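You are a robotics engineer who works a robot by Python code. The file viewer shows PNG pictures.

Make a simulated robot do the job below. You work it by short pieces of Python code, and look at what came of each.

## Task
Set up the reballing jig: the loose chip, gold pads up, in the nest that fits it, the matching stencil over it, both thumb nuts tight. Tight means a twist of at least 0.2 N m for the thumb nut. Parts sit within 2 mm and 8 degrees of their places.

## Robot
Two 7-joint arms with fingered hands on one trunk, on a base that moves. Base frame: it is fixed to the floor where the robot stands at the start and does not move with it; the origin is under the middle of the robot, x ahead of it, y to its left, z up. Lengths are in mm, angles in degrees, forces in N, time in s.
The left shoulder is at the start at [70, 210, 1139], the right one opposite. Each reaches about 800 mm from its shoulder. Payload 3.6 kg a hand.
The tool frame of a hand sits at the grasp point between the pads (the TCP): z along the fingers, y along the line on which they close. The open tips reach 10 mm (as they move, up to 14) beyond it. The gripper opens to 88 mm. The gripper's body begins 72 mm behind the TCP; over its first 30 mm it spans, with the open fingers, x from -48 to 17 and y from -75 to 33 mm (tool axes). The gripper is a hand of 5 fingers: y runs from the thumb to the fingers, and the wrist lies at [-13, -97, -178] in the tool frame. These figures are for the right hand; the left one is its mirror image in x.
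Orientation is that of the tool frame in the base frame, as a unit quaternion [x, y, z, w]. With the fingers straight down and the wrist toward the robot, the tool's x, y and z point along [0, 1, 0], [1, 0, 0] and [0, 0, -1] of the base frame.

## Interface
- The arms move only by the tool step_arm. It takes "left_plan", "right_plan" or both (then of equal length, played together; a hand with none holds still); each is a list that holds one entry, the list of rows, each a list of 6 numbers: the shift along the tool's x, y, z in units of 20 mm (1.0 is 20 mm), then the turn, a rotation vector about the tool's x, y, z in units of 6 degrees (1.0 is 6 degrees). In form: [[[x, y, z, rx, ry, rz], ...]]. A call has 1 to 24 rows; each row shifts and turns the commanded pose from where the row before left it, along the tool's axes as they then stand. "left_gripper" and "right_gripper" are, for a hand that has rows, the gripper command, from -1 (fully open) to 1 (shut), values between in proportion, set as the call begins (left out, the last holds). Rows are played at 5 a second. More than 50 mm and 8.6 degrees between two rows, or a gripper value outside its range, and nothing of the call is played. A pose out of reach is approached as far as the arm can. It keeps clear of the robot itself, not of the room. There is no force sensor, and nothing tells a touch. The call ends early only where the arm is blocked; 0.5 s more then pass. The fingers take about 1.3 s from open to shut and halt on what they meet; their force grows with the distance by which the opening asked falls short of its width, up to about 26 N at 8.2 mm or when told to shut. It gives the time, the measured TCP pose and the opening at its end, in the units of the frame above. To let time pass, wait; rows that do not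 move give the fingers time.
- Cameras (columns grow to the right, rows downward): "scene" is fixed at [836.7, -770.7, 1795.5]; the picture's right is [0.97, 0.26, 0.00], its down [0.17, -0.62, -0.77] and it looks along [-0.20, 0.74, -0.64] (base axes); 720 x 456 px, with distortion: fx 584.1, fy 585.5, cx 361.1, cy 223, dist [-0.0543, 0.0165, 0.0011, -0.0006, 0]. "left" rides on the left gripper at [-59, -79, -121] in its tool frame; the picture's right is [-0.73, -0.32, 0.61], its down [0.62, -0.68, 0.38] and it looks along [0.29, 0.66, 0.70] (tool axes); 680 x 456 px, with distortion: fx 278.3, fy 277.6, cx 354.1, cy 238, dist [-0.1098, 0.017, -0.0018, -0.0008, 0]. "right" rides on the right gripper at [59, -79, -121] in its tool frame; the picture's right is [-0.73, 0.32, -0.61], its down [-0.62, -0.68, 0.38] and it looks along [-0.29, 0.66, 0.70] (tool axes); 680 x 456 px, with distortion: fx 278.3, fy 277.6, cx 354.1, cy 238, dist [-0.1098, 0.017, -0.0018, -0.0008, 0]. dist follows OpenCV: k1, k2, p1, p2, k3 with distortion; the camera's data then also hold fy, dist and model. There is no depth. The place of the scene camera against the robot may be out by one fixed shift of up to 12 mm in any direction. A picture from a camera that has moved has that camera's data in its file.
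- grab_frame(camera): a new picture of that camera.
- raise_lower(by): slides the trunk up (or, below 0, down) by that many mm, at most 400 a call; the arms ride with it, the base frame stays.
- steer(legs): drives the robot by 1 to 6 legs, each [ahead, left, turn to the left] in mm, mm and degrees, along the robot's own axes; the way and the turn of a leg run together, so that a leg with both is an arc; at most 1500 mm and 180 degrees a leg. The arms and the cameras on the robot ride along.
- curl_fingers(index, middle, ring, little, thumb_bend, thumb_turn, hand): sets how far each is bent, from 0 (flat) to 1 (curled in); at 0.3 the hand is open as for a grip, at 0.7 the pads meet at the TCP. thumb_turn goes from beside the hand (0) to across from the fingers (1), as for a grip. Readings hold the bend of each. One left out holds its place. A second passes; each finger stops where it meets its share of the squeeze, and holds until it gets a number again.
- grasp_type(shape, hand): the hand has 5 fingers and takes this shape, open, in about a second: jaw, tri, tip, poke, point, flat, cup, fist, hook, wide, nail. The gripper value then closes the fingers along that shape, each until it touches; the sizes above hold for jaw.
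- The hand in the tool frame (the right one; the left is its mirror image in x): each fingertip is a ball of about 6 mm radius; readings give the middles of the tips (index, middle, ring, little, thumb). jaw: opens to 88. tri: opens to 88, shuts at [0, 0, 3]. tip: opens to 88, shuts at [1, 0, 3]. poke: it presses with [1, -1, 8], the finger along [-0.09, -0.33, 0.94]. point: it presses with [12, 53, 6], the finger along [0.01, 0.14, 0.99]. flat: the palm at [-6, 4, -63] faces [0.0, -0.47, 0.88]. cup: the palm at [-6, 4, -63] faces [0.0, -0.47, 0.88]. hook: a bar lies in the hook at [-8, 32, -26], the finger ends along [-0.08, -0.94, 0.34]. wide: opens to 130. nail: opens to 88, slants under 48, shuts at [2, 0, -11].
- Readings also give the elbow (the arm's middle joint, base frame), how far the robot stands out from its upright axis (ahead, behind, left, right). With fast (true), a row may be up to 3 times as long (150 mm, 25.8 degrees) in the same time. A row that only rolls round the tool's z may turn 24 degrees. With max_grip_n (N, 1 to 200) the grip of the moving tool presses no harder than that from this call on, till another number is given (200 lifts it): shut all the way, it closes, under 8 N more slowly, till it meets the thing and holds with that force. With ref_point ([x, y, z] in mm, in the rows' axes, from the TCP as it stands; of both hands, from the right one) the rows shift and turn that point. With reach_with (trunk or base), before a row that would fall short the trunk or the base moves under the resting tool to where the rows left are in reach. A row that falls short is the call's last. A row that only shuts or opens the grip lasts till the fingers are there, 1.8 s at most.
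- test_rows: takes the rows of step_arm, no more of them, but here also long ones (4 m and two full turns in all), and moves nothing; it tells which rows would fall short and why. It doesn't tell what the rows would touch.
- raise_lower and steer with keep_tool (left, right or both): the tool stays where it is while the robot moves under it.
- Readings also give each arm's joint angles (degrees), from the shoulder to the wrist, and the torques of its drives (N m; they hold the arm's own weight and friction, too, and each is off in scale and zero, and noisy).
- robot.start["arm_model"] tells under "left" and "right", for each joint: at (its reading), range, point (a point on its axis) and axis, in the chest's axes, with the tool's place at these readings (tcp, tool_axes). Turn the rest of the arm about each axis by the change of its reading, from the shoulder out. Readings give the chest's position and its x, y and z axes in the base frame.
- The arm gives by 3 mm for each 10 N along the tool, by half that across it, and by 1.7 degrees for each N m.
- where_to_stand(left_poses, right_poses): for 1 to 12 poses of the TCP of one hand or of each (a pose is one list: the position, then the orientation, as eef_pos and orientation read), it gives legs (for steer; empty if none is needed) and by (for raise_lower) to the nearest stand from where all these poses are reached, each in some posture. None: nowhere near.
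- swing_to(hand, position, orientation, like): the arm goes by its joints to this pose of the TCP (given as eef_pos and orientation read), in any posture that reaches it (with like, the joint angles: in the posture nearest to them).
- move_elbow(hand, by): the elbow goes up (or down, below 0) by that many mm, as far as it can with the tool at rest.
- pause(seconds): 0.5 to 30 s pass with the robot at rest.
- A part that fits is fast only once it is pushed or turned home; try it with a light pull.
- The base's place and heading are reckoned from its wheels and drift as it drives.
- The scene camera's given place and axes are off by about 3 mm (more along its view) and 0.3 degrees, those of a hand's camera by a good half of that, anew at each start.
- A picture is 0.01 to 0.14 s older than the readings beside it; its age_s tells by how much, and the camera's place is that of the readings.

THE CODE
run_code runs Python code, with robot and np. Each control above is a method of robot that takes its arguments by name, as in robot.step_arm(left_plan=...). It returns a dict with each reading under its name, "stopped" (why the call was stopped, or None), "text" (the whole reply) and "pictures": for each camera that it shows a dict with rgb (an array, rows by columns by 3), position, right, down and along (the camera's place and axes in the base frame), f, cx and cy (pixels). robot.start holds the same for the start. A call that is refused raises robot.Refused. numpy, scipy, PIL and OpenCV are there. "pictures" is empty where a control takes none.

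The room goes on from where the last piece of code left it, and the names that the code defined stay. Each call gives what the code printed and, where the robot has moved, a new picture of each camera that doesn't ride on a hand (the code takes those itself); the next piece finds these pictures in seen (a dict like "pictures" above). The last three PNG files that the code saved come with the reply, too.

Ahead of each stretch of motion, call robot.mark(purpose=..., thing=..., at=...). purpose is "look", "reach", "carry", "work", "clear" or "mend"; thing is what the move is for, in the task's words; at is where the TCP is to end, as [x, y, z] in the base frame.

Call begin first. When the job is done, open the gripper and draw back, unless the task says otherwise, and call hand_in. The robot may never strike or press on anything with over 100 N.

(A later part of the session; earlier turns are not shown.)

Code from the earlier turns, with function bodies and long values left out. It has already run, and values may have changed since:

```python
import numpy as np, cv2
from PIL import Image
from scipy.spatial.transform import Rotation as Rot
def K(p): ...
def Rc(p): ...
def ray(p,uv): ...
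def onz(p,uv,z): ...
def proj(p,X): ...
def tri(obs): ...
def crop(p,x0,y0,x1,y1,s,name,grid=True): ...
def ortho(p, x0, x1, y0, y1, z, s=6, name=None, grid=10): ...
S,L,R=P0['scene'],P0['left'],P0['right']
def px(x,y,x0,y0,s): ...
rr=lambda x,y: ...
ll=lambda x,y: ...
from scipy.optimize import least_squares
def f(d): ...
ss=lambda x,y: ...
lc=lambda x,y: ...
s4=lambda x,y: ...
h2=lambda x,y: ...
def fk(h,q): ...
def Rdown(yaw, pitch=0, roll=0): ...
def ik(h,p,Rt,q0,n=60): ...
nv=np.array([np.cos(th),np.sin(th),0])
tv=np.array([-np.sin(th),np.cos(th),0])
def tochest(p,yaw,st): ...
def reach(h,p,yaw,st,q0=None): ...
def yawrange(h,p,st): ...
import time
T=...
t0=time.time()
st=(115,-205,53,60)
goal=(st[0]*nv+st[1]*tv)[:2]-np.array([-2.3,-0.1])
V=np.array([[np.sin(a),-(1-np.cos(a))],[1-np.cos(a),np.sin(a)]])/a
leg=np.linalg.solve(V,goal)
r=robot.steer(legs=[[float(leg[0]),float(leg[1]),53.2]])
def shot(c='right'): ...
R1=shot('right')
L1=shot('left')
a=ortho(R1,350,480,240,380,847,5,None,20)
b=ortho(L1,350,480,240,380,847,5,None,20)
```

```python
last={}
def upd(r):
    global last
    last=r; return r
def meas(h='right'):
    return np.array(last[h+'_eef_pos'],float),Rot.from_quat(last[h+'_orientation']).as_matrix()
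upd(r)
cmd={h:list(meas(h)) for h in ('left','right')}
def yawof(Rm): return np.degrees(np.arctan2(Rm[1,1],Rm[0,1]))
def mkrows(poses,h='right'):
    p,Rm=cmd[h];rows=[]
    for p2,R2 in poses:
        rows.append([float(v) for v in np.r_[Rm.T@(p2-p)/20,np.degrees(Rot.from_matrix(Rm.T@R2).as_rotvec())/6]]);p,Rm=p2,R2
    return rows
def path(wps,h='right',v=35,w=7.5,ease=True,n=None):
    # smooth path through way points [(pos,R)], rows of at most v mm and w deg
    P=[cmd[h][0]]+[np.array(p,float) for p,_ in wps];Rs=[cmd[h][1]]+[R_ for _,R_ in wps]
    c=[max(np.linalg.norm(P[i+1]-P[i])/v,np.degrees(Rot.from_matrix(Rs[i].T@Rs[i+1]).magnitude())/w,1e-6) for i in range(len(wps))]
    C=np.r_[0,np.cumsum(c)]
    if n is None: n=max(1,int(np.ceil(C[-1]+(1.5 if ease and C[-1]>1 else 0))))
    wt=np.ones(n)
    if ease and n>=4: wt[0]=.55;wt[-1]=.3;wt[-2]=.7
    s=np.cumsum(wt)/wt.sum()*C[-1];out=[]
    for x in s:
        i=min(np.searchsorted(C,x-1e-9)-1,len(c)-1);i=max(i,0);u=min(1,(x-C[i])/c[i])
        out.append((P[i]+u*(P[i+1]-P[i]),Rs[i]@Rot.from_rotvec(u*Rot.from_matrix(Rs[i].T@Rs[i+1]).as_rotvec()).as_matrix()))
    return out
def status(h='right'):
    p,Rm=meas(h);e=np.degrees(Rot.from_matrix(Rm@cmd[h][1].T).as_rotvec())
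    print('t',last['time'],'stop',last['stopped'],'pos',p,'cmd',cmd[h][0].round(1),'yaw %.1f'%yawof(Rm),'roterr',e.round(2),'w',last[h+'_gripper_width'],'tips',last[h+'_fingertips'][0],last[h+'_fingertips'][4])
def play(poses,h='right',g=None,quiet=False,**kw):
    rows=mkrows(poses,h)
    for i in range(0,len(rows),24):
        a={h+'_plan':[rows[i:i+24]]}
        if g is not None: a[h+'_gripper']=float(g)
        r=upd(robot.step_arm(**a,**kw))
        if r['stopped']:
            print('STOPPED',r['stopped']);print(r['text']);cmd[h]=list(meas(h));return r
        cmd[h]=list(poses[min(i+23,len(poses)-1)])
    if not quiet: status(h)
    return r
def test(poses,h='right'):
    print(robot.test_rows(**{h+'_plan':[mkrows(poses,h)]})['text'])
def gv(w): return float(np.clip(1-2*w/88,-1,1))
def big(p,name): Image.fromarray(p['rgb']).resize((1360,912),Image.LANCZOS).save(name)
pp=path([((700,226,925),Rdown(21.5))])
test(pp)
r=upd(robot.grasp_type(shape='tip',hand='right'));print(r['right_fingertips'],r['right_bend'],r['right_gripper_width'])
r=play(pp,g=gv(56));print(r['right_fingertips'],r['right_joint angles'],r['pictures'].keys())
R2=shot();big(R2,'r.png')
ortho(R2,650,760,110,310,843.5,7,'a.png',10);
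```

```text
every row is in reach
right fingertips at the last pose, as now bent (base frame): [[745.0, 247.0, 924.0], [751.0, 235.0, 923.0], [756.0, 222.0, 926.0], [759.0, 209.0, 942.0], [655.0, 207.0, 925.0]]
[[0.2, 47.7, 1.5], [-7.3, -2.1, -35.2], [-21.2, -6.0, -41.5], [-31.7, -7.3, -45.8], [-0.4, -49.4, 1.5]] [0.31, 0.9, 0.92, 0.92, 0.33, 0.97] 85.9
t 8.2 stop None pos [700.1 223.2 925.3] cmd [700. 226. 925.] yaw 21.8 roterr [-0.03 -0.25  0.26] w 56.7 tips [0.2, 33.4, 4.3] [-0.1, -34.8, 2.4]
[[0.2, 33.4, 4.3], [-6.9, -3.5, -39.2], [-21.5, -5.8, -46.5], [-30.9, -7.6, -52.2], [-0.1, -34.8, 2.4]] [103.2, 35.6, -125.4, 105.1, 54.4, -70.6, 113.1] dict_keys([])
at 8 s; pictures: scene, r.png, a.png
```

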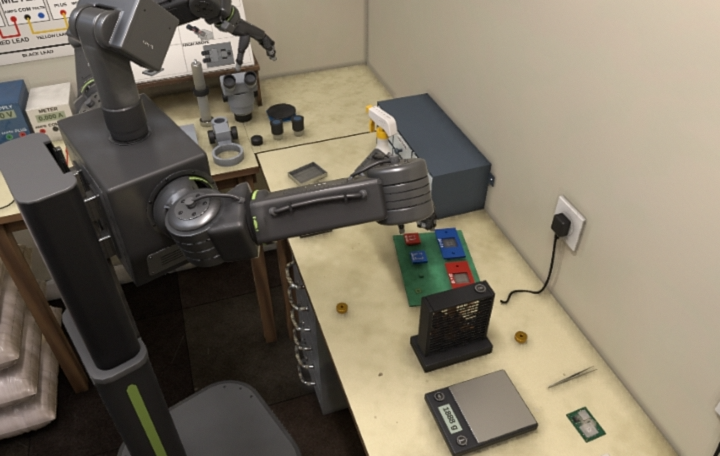

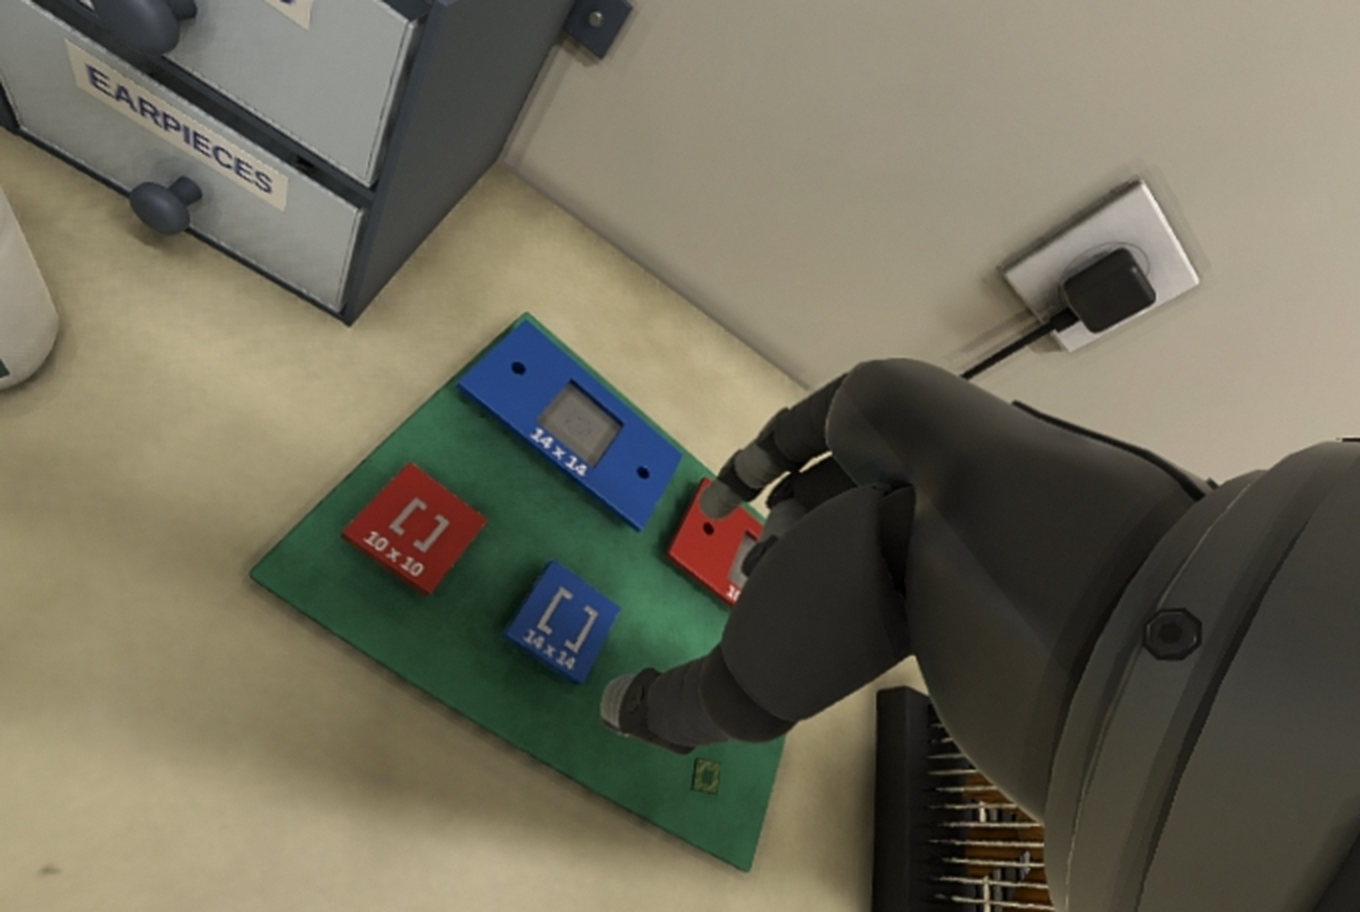

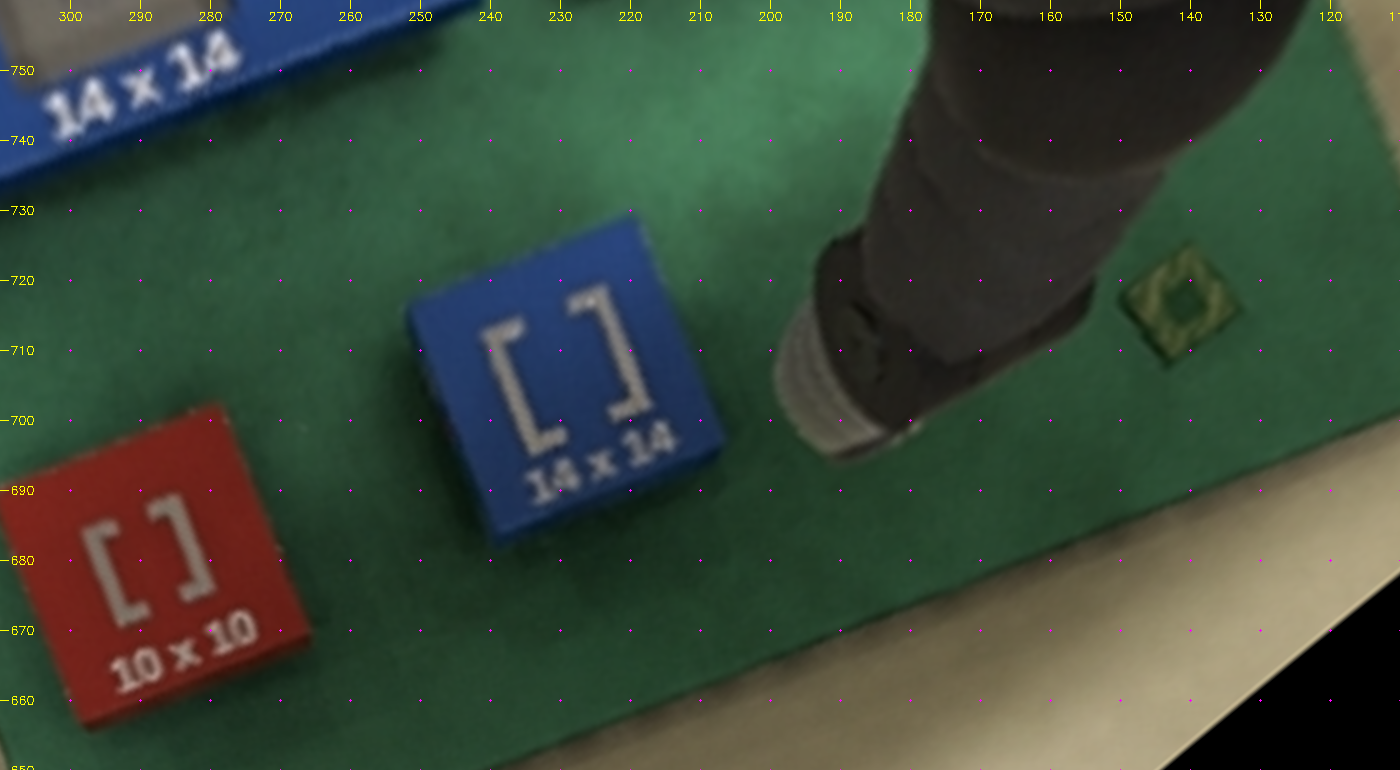

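```python
print({k:v for k,v in R2.items() if k!='rgb'})
p,Rm=meas();print(Rm.T@(R2['position']-p), (Rm.T@Rc(R2)).round(4))
print(Rot.from_quat([0.319,0.948,-0.001,0]).as_matrix().T@(R1['position']-[621.9,257.7,1161.9]))
def avgshot(c='right',n=6):
    ps=[shot(c) for i in range(n)];p=dict(ps[-1]);p['rgb']=np.clip(np.mean([q['rgb'].astype(float) for q in ps],0)+.5,0,255).astype('u1');p['position']=np.mean([q['position'] for q in ps],0);return p
R2=avgshot();print(R2['position'])
ortho(R2,700,745,110,155,830,18,'b.png',10)
ortho(R2,680,735,200,255,843.5,16,'a.png',10)
crop(R2,240,270,320,350,12,'c.png');
```

```text
{'position': array([ 606. ,  250.8, 1047.3]), 'right': array([ 0.5656, -0.555 ,  0.61  ]), 'down': array([-0.4007, -0.8315, -0.3849]), 'along': array([ 0.7207, -0.0268, -0.6926]), 'f': 278.3, 'cx': 354.1, 'cy': 238.0, 'fy': 277.6, 'dist': array([-0.1098,  0.017 , -0.0018, -0.0008,  0.    ]), 'model': 'radial', 'age_s': 0.019}
[  60.25301956  -76.68455539 -122.43211424] [[-0.7264 -0.6228 -0.2906]
 [ 0.3219 -0.6819  0.6568]
 [-0.6072  0.3836  0.6959]]
[  59.69392623  -79.11366123 -122.48838221]
[ 606.   250.8 1047.3]
at 8 s; pictures: b.png, a.png, c.png
```

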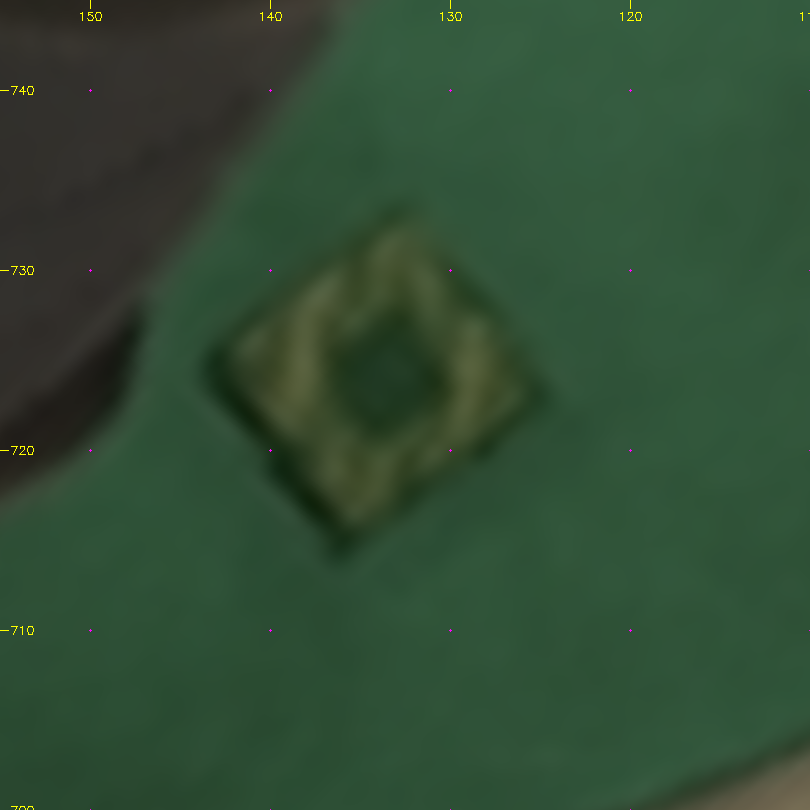

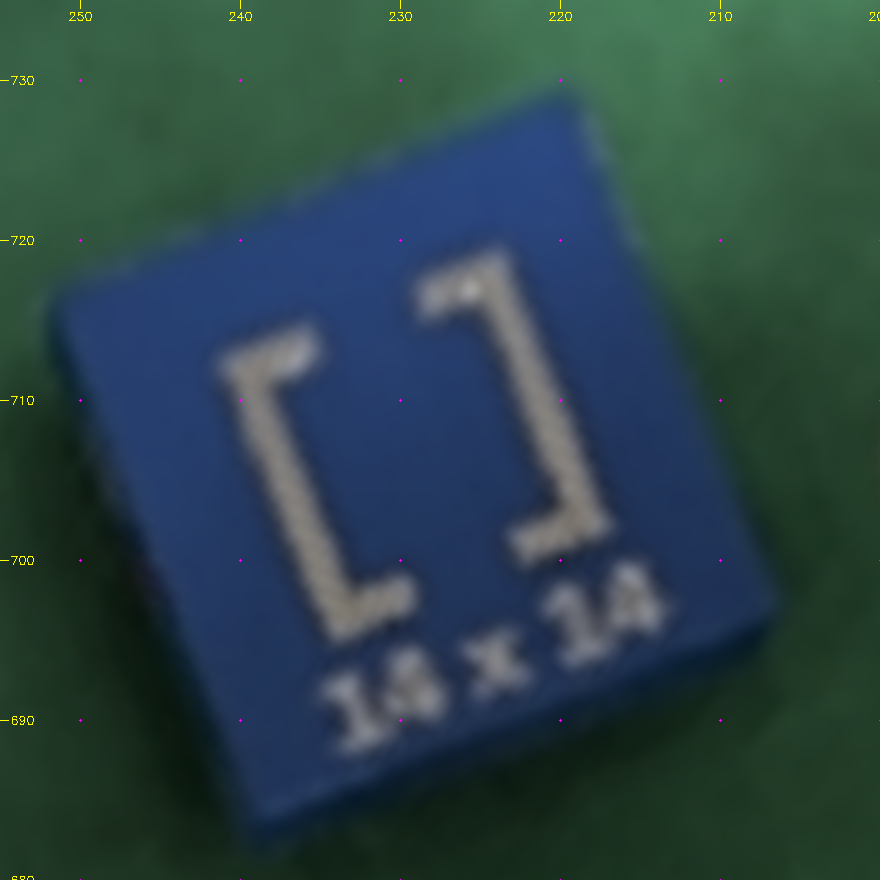

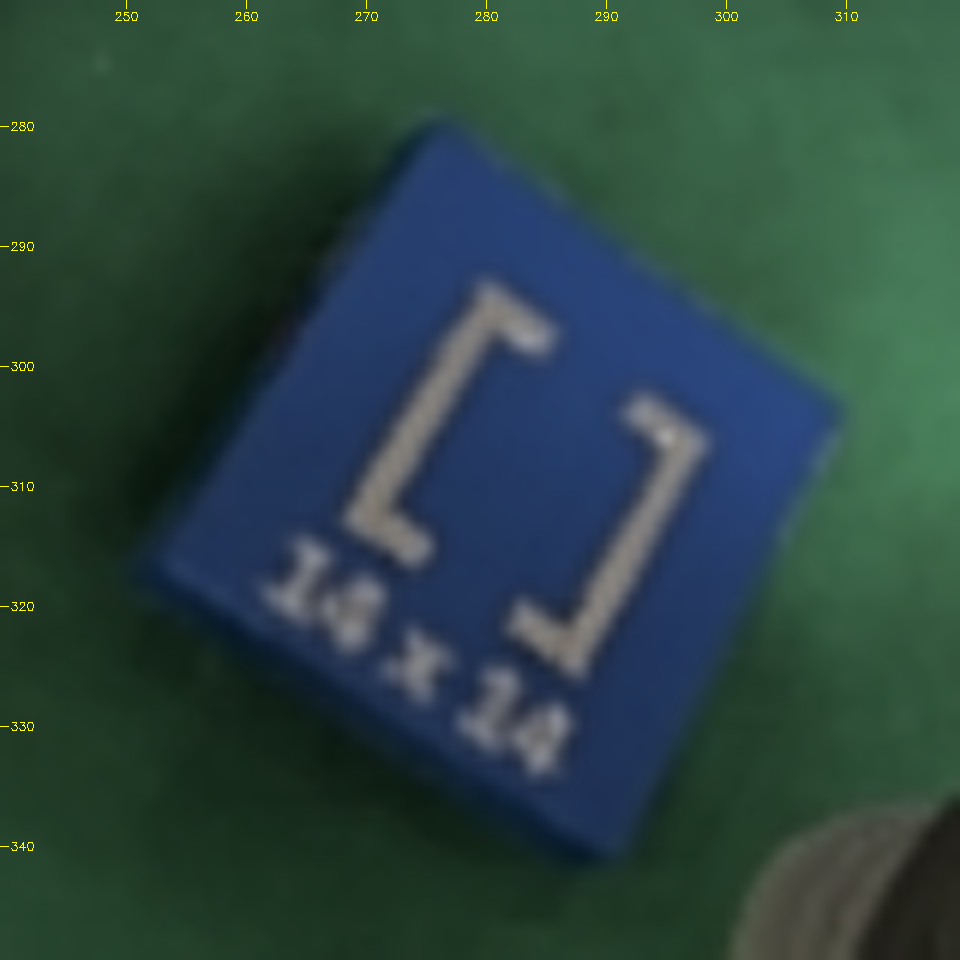

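```python
from scipy.ndimage import map_coordinates, gaussian_filter
def Rz(a): return Rot.from_euler('z',a,degrees=True).as_matrix()
def feat(p,kind):
    I=p['rgb'].astype(float)
    if kind=='blue': return I[...,2]-0.5*(I[...,0]+I[...,1])
    if kind=='gray': return I.mean(2)
    if kind=='gold': return I[...,0]-I[...,2]
    return I[...,'rgb'.index(kind)]
def find(p,F,A,B,mode,rng=2.5,step=1.0,thr=2):
    # A,B: 3D ends; mode +1: brighter to the left of A->B as seen from above, -1 darker, 0: bright ridge, 2: any edge
    A=np.array(A,float);B=np.array(B,float);n=max(2,int(np.linalg.norm(B-A)/step));u=np.linspace(0,1,n)
    X=A+u[:,None]*(B-A);d=(B-A)/np.linalg.norm(B-A);lf=np.cross([0,0,1],d)
    uv=proj(p,X);tg=proj(p,X+.1*d)-uv;tg/=np.linalg.norm(tg,axis=1)[:,None];nr=np.c_[-tg[:,1],tg[:,0]]
    nr*=np.sign(((proj(p,X+.1*lf)-uv)*nr).sum(1))[:,None]
    s=np.arange(-rng-1,rng+1.01,.1);out=[]
    for i in range(n):
        pr=np.mean([map_coordinates(F,[uv[i,1]+s*nr[i,1]+k*tg[i,1],uv[i,0]+s*nr[i,0]+k*tg[i,0]],order=3,prefilter=False) for k in(-1,0,1)],0)
        g=np.gradient(pr,s)
        sc_=-np.gradient(g,s) if mode==0 else (abs(g) if mode==2 else mode*g)
        if mode==0: sc_=pr-pr.min()
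        j=np.argmax(sc_[10:-10])+10
        if 10<j<len(s)-11 and sc_[j]>thr: out.append((u[i],uv[i]+s[j]*nr[i],nr[i]))
    return out
def fit(views,model,x0,free=None,iters=3,rng=2.5,show=None,prior=None):
    # model(x) -> list of (A,B,kind,mode)
    x=np.array(x0,float);free=list(range(len(x))) if free is None else list(free);Fs={}
    for it in range(iters):
        ob=[]
        for vi,p in enumerate(views):
            for k,(A,B,kind,mode) in enumerate(model(x)):
                if 'skip' in p and k in p['skip']: continue
                if (vi,kind) not in Fs: Fs[vi,kind]=feat(p,kind)
                o=find(p,Fs[vi,kind],A,B,mode,rng if it<iters-1 else min(rng,1.5))
                if o: ob.append((p,k,np.array([a[0] for a in o]),np.array([a[1] for a in o]),np.array([a[2] for a in o])))
        def res(y):
            z=x.copy();z[free]=y;M=model(z)
            rr_=[((proj(p,np.array(M[k][0])+u[:,None]*(np.array(M[k][1])-M[k][0]))-uv)*nr).sum(1) for p,k,u,uv,nr in ob]
            if prior is not None: rr_.append(np.atleast_1d(prior(z)))
            return np.concatenate(rr_)
        o=least_squares(res,x[free],loss='soft_l1',f_scale=.25);x[free]=o.x
    if show:
        ims=[]
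        for p in views:
            M=model(x);U=np.vstack([proj(p,[m[0],m[1]]) for m in M]);x0_,y0_=np.maximum(U.min(0)-8,0).astype(int);x1_,y1_=(U.max(0)+9).astype(int);s=max(2,int(700/max(x1_-x0_,y1_-y0_)))
            im=np.ascontiguousarray(cv2.resize(p['rgb'][y0_:y1_,x0_:x1_],None,fx=s,fy=s,interpolation=cv2.INTER_CUBIC))
            for m in M:
                q=((proj(p,np.linspace(m[0],m[1],6))-[x0_,y0_]+.5)*s).astype(np.int32);cv2.polylines(im,[q],False,(255,0,255),1)
            for p_,k,u,uv,nr in ob:
                if p_ is p:
                    for a in uv: cv2.circle(im,tuple(int(v) for v in (a-[x0_,y0_]+.5)*s),1,(0,255,255),-1)
            c=np.zeros((720,720,3),'u1');im=im[:720,:720];c[:im.shape[0],:im.shape[1]]=im;ims.append(c)
        Image.fromarray(np.hstack(ims)).save(show)
    return x,float(np.sqrt(np.mean(o.fun**2))),len(o.fun)
def place(x,segs):
    Rm=Rz(x[3]);c=np.array(x[:3]);return [(c+Rm@np.array(a,float),c+Rm@np.array(b,float),k,m) for a,b,k,m in segs]
def brackets(a,b,l,z,kind,off=0):
    s=[]
    for sy in(1,-1):
        s.append(((off-a+2.5,sy*b,z),(off+a-2.5,sy*b,z),kind,0))
        for sx in(1,-1): s.append(((off+sx*a,sy*(b-1.5),z),(off+sx*a,sy*(b-l),z),kind,0))
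    return s
def nestm(x):
    # x,y,z top,yaw, half len, half wid, bracket half a, half b, bracket dz, bracket offset
    a,b=x[4],x[5]
    return place(x,[((a,-b+2,0),(a,b-2,0),'b',1),((a-2,b,0),(-a+2,b,0),'b',1),((-a,b-2,0),(-a,-b+2,0),'b',1),((-a+2,-b,0),(a-2,-b,0),'b',1)]+brackets(x[6],x[7],3.8,x[8],'r',x[9]))
print(fit([R2],nestm,[706.3,228.9,843.5,21.5,18,17,8.3,8.3,1,0],[0,1,3,4,5,6,7,9],show='a.png'))
r=play(path([((705.5,229.5,872),Rdown(21.3))]))
R3=avgshot();big(R3,'r.png')
CAM=np.array([59,-79,-121.]);RCAM=np.array([[-0.7264,-0.6228,-0.2906],[0.3219,-0.6819,0.6568],[-0.6072,0.3836,0.6959]])
def tool_of(p):
    Rm=Rc(p)@RCAM.T;return p['position']-Rm@CAM,Rm
for p in (R2,R3):
    t_,Rm=tool_of(p);print(t_.round(2),yawof(Rm),Rm[:,2].round(4))
```

```text
(array([ 7.06667317e+02,  2.29104559e+02,  8.43500000e+02,  2.14106727e+01,
        1.79324451e+01,  1.77547170e+01,  8.10911516e+00,  8.27060459e+00,
        1.00000000e+00, -7.80131056e-02]), 0.2914691928067878, 154)
t 9.5 stop None pos [705.9 227.4 874.1] cmd [705.5 229.5 872. ] yaw 21.2 roterr [-0.19 -0.28 -0.11] w 56.7 tips [0.2, 33.4, 4.3] [-0.1, -34.8, 2.4]
[701.78 225.22 926.73] 21.761310487632027 [ 4.4e-03 -6.0e-04 -1.0e+00]
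[706.2  228.59 873.68] 21.335092041763527 [ 2.9000e-03 -8.0000e-04 -1.0001e+00]
at 10 s; pictures: scene, a.png, r.png
```

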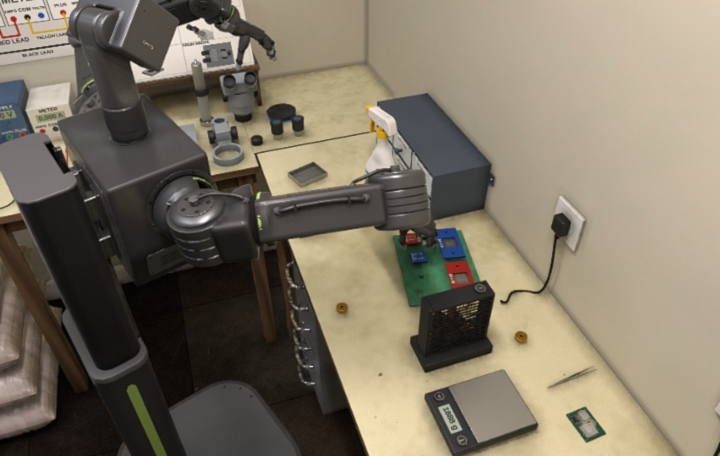

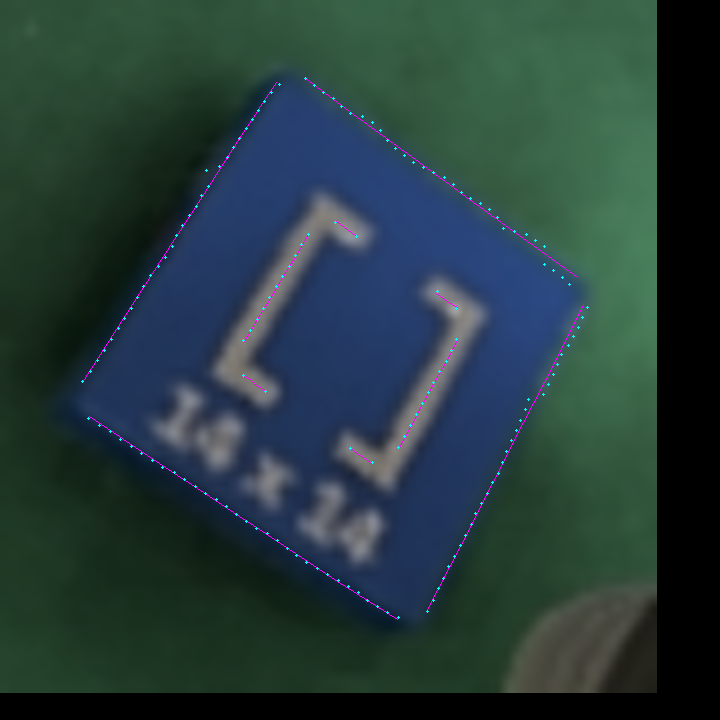

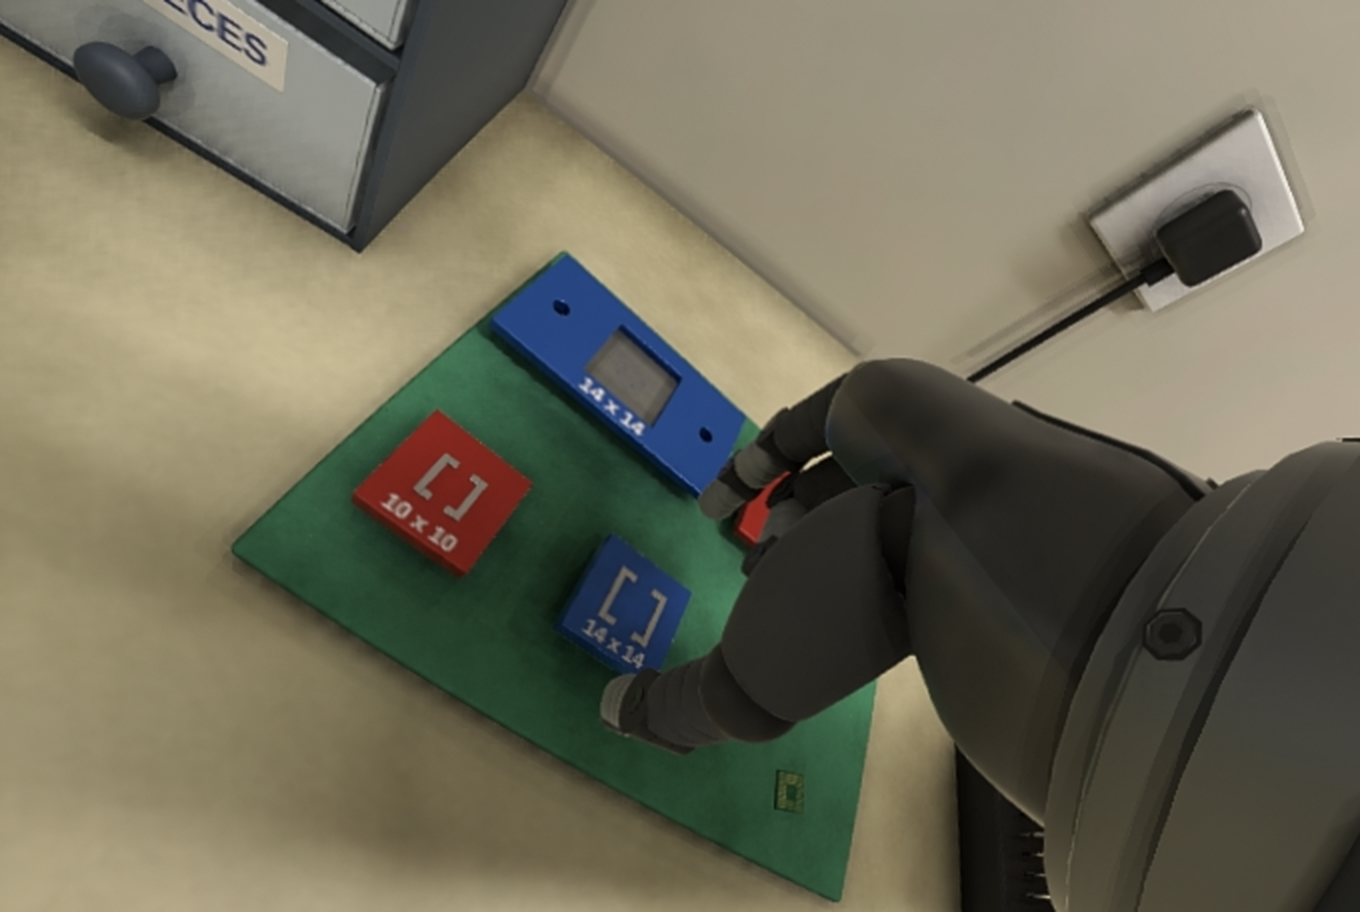

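```python
np.set_printoptions(suppress=True,precision=2,linewidth=160)
def nestm(x):
    a,b=x[4],x[5]
    return place(x,[((a,-b+2,0),(a,b-2,0),'blue',1),((a-2,b,0),(-a+2,b,0),'blue',1),((-a,b-2,0),(-a,-2,0),'blue',1),((-a+12,-b,0),(a-2,-b,0),'blue',1)]+brackets(x[6],x[7],3.8,x[8],'r',x[9]))
x0=[706.6,229.1,843.5,21.4,18,18,8.2,8.2,1,0]
for vs in ([R1],[R2],[R3]): print(*fit(vs,nestm,x0,[0,1,3,4,5,6,7]))
print(*fit([R2,R3],nestm,x0,[0,1,2,3,4,5,6,7,8],show='a.png'))
print(*fit([R1,R2,R3],nestm,x0,[0,1,2,3,4,5,6,7,8]))
def blob(p,X,r=4,kind='b',dark=True):
    uv=proj(p,X)[0];F=feat(p,kind)
    for it in range(3):
        x0_,y0_=int(round(uv[0])),int(round(uv[1]));W=F[y0_-r-2:y0_+r+3,x0_-r-2:x0_+r+3];yy,xx=np.mgrid[y0_-r-2:y0_+r+3,x0_-r-2:x0_+r+3]
        d=np.hypot(xx-uv[0],yy-uv[1]);bg=np.median(W[(d>r)&(d<r+2)]);w=np.clip((bg-W) if dark else (W-bg),0,None);w=np.clip(w-0.3*w.max(),0,None)*(d<=r)
        uv=np.array([(w*xx).sum(),(w*yy).sum()])/w.sum()
    return uv
for X in ((755,332,842),(782,262,842)):
    ob=[(p,blob(p,X,r)) for p,r in ((R1,4),(R2,6),(R3,7))];print(tri(ob),tri(ob[1:]),[onz(p,uv,842) for p,uv in ob])
crop(R3,170,195,350,345,7,'b.png');
```

```text
[703.41 226.52 843.5   21.32  18.7   18.06   8.02   8.27   1.     0.  ] 0.13974691261700958 136
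[705.96 229.01 843.5   21.69  18.41  17.85   7.91   8.26   1.     0.  ] 0.2645141556970418 130
[705.14 228.82 843.5   21.85  17.77  17.79   8.17   8.22   1.     0.  ] 0.20635603673755554 126
[707.44 228.4  839.86  21.81  18.4   18.19   8.35   8.39   1.66   0.  ] 0.39371620884667946 259
[709.07 227.89 836.95  21.85  18.85  18.5    8.52   8.51   1.79   0.  ] 0.3927716920816313 334
(array([751.74, 330.48, 845.32]), [0.71, 1.24, 0.85]) (array([761.48, 336.1 , 833.67]), [0.06, 0.06]) [array([753.3, 330.5, 842. ]), array([755.39, 332.82, 842.  ]), array([753.69, 331.83, 842.  ])]
(array([781.17, 261.88, 842.4 ]), [1.57, 1.34, 0.71]) (array([788.64, 263.03, 835.11]), [0.28, 0.28]) [array([780.87, 260.38, 842.  ]), array([782.74, 262.9 , 842.  ]), array([780.91, 262.41, 842.  ])]
at 10 s; pictures: a.png, b.png
```

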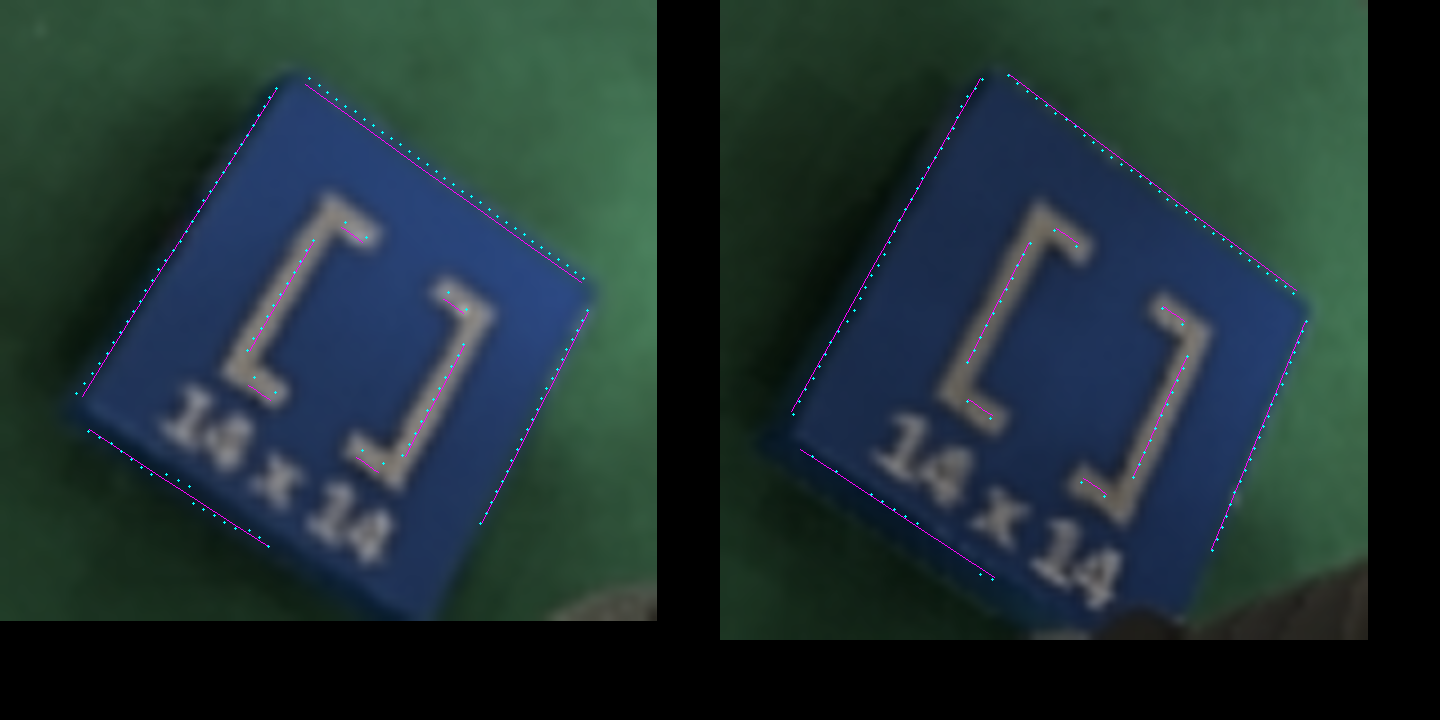

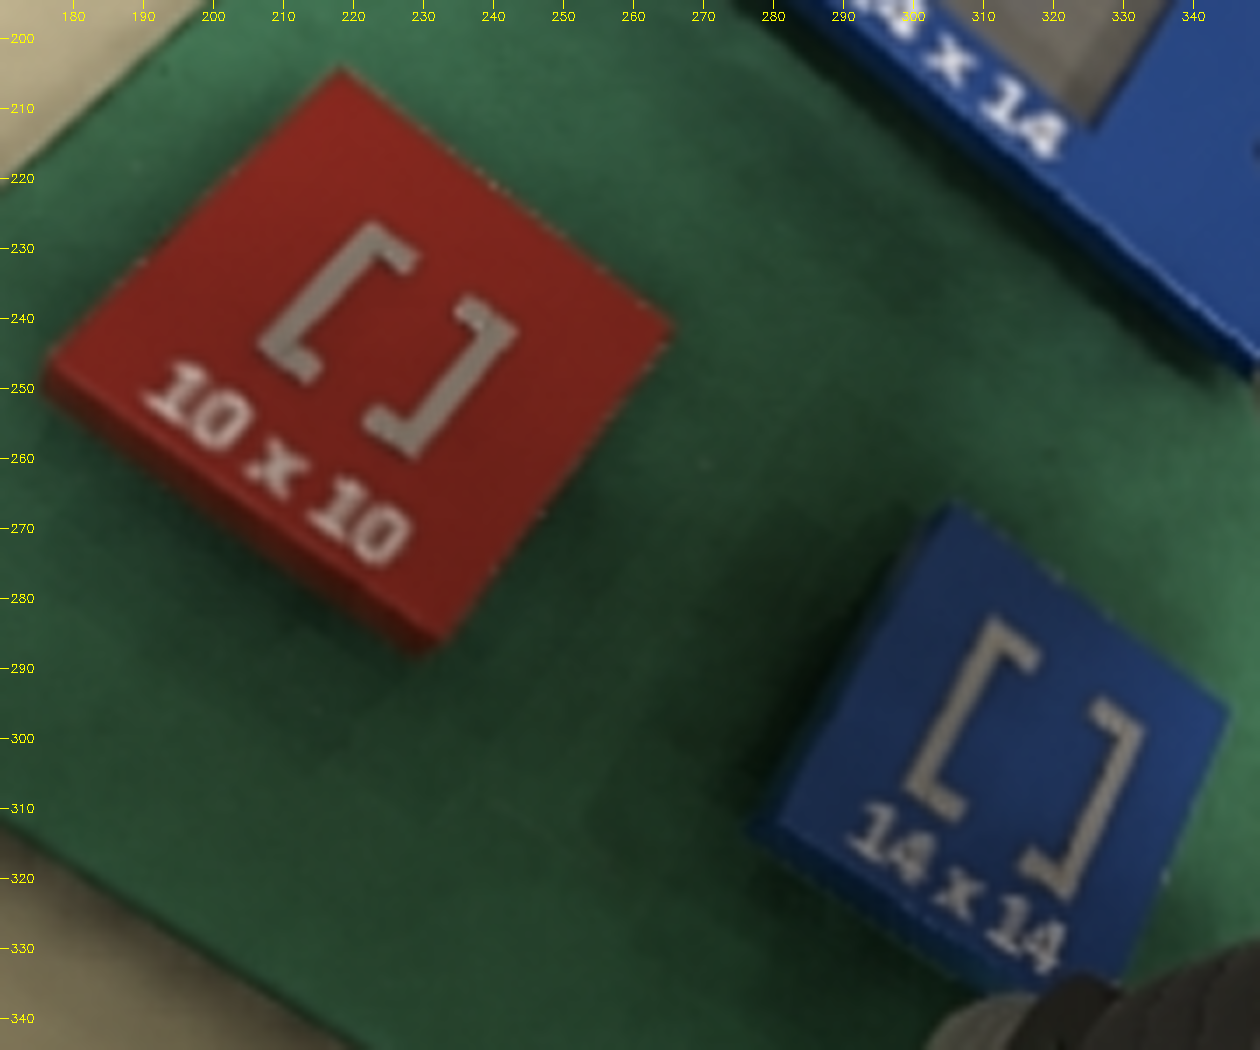

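```python
def overlay(p,box,s,name,spheres=(),lines=(),gain=1.0):
    x0_,y0_,x1_,y1_=box
    im=np.ascontiguousarray(np.clip(cv2.resize(p['rgb'][y0_:y1_,x0_:x1_],None,fx=s,fy=s,interpolation=cv2.INTER_CUBIC)*gain,0,255).astype('u1'))
    def dr(X,col): cv2.polylines(im,[((proj(p,X)-[x0_,y0_]+.5)*s).round().astype(np.int32)],False,col,1)
    for c,rad in spheres:
        d=c-p['position'];d/=np.linalg.norm(d);a=np.cross(d,[0,0,1]);a/=np.linalg.norm(a);b=np.cross(d,a);t=np.linspace(0,2*np.pi,40)
        dr(c+rad*(np.cos(t)[:,None]*a+np.sin(t)[:,None]*b),(255,0,255))
    for X in lines: dr(np.array(X,float),(255,255,0))
    st=10
    for x in range((x0_//st+1)*st,x1_,st):
        X=int((x-x0_+.5)*s); cv2.line(im,(X,0),(X,8),(255,255,0),1); cv2.putText(im,str(x),(X-12,20),0,.4,(255,255,0),1)
    for y in range((y0_//st+1)*st,y1_,st):
        Y=int((y-y0_+.5)*s); cv2.line(im,(0,Y),(8,Y),(255,255,0),1); cv2.putText(im,str(y),(10,Y+4),0,.4,(255,255,0),1)
    if name: Image.fromarray(im).save(name)
    return im
def tips(p):
    t_,Rm=tool_of(p);return [(t_+Rm@np.array(last['right_fingertips'][i]),6) for i in (0,4)]
def sq(c,yaw,a,b=None,dz=0):
    b=a if b is None else b
    pts=np.array([[a,b,dz],[-a,b,dz],[-a,-b,dz],[a,-b,dz],[a,b,dz]],float)@Rz(yaw).T+np.array(c[:3])
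    return np.vstack([np.linspace(pts[i],pts[i+1],8) for i in range(4)])
def nestm(x):
    a,b=x[4],x[5]
    return place(x,[((a,-b+2,0),(a,b-2,0),'blue',1),((a-2,b,0),(-a+2,b,0),'b',1),((-a,b-2,0),(-a,-2,0),'b',1),((-a+12,-b,0),(a-2,-b,0),'blue',1)]+brackets(x[6],x[7],3.8,x[8],'r',x[9]))
xn,e,n=fit([R3],nestm,[706,228.5,841.6,21.7,18,18,8.3,8.3,1,0],[0,1,2,3,6,7,8]);print(xn,e)
overlay(R3,(265,225,385,385),6,'a.png',tips(R3),[sq(xn,xn[3],18),sq(xn,xn[3],18,dz=-6)],1.8)
def nestr(x):
    a=18
    return place(x,[((a,-a+2,0),(a,a-2,0),'r',1),((a-2,a,0),(-a+2,a,0),'r',1),((-a,a-2,0),(-a,-a+2,0),'r',1),((-a+2,-a,0),(a-2,-a,0),'r',1),((-a,a-2,-x[4]),(-a,-a+2,-x[4]),'g',-1)]+brackets(x[5],x[5],3.3,x[6],'g',0))
print(*fit([R3],nestr,[679,288,841.6,21.7,6,6.3,1],show='b.png'))
```

```text
[707.46 228.15 840.04  21.59  18.    18.     8.36   8.42   1.13   0.  ] 0.13410454968252908
[679.19 288.28 841.96  21.54   6.16   6.3    0.52] 0.33017788354081135 177
at 10 s; pictures: a.png, b.png
```

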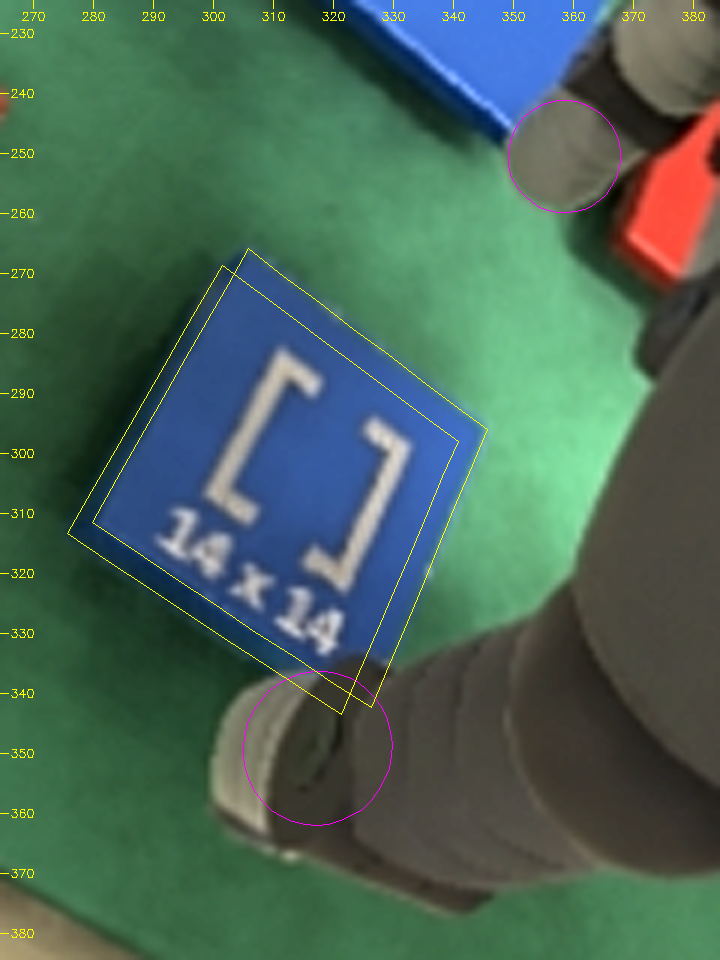

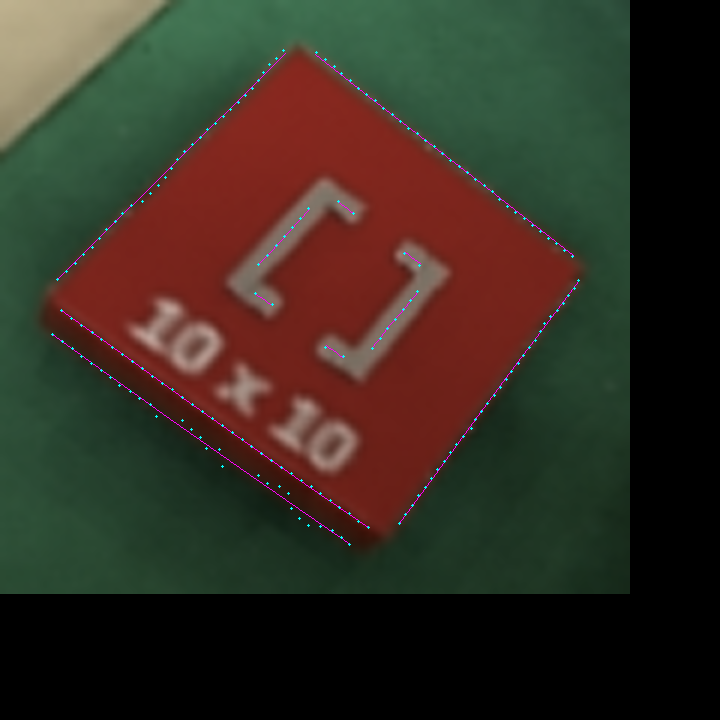

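```python
tg=cmd['right'][0]+[1.2,0.05,-30.8]
r=play(path([(tg,Rdown(21.5))],v=14),g=gv(48))
R4=avgshot()
print(tool_of(R4)[0])
overlay(R4,(265,225,405,385),6,'a.png',tips(R4),[sq([706.8,228.4,841],21.6,18)],1.8);
```

```text
t 10.8 stop None pos [708.8 228.6 843.1] cmd [706.7 229.6 841.2] yaw 21.2 roterr [-0.19 -0.28 -0.31] w 46.8 tips [0.7, 29.7, 3.2] [-0.6, -29.7, 2.7]
[706.77 228.76 843.49]
at 11 s; pictures: scene, a.png
```

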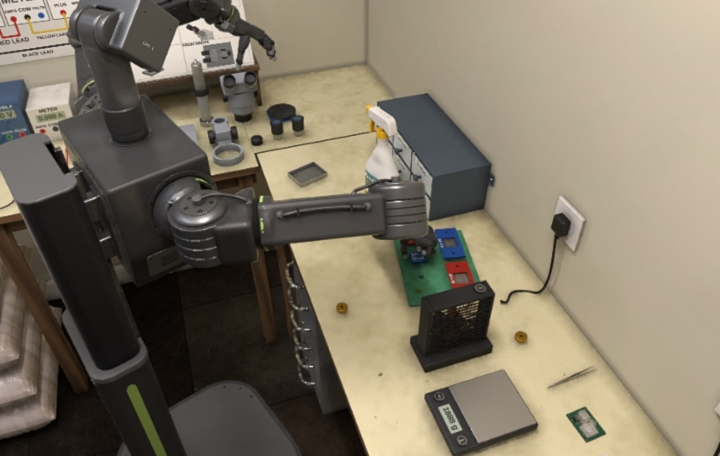

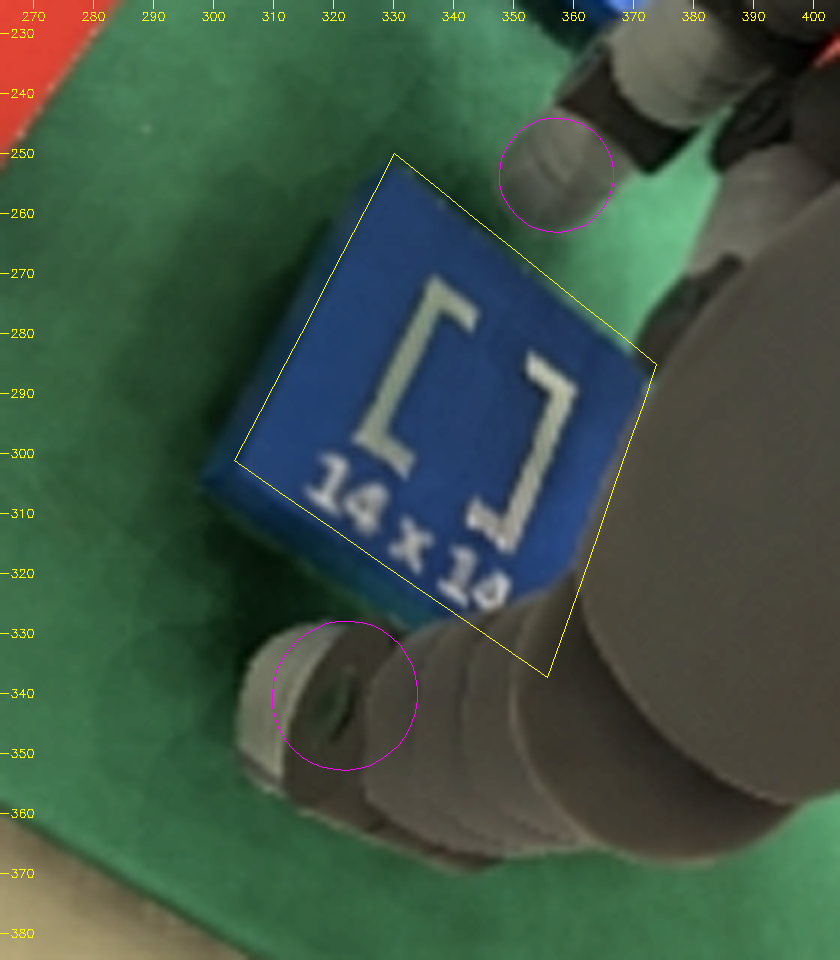

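```python
def nestm(x,rightedge=False):
    a=18
    return place(x,[((a,-a+5,0),(a,a-2,0),'blue',1),((a-2,a,0),(-a+2,a,0),'b',1),((-a,a-2,0),(-a,-2,0),'b',1)]+brackets(x[4],x[4],3.8,x[5],'r',0))
print(*fit([R4],nestm,[706.5,228.5,840.5,21.6,8.35,1.1],[0,1,2,3,4]))
r=play([(cmd['right'][0]+[0,0,-1.6],cmd['right'][1])])
r=play([tuple(cmd['right'])],g=1,max_grip_n=8)
R5=avgshot()
robot.mark(purpose='carry',thing='nest',at=[407,308,850])
r=play(path([(cmd['right'][0]+[0,0,30],cmd['right'][1])],v=12))
R6=avgshot()
print(tool_of(R5)[0],tool_of(R6)[0])
Image.fromarray(np.hstack([overlay(p,(285,230,400,365),6,None,tips(p),[],1.8) for p in (R5,R6)])).save('a.png')
```

```text
[707.01 227.72 839.72  21.78   8.46   1.1 ] 0.20653485419435524 107
t 11.3 stop None pos [707.5 228.9 841.8] cmd [706.7 229.6 839.6] yaw 21.2 roterr [-0.19 -0.28 -0.31] w 46.8 tips [0.7, 29.7, 3.2] [-0.6, -29.7, 2.7]
t 13.0 stop None pos [707.5 229.  841.7] cmd [706.7 229.6 839.6] yaw 21.2 roterr [-0.19 -0.28 -0.31] w 31.9 tips [-0.7, 22.3, 2.8] [-0.3, -22.1, 2.4]
t 14.3 stop None pos [708.3 229.  871.3] cmd [706.7 229.6 869.6] yaw 21.2 roterr [-0.19 -0.28 -0.31] w 31.2 tips [0.6, 20.8, 2.4] [-0.3, -22.1, 2.4]
[707.27 230.17 841.52] [708.39 229.19 871.74]
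at 14 s; pictures: scene, a.png
```

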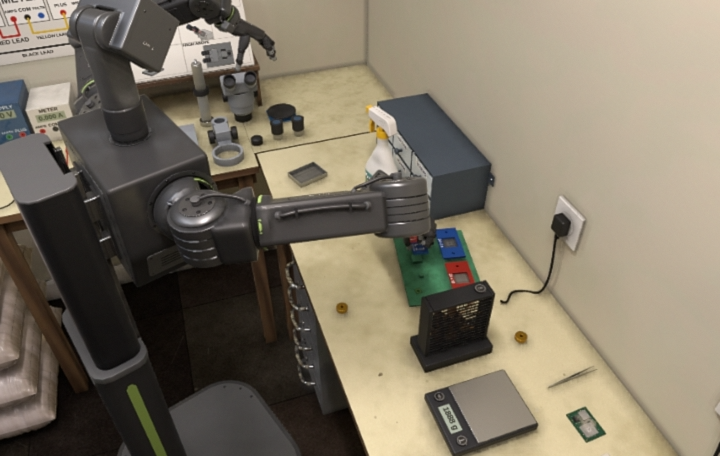

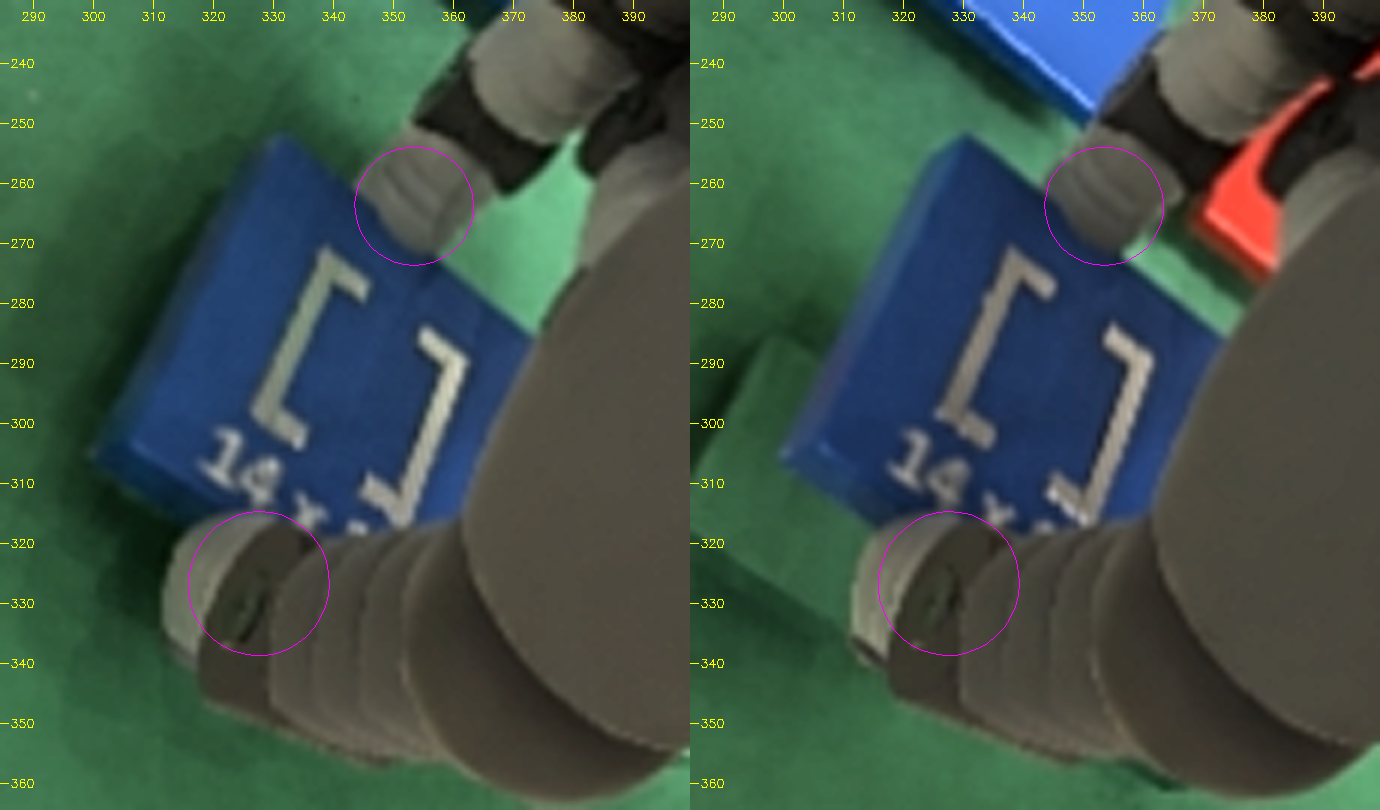

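```python
pp=path([((640,245,900),Rdown(24)),((450,296,900),Rdown(32)),((406.5,309,882),Rdown(33.5))],v=32)
test(pp+[(np.array([406.5,309,846.]),Rdown(33.5))])
```

```text
every row is in reach
right fingertips at the last pose, as now bent (base frame): [[424.0, 321.0, 844.0], [410.0, 301.0, 896.0], [415.0, 288.0, 901.0], [420.0, 280.0, 906.0], [389.0, 296.0, 845.0]]
at 14 s; pictures: scene
```

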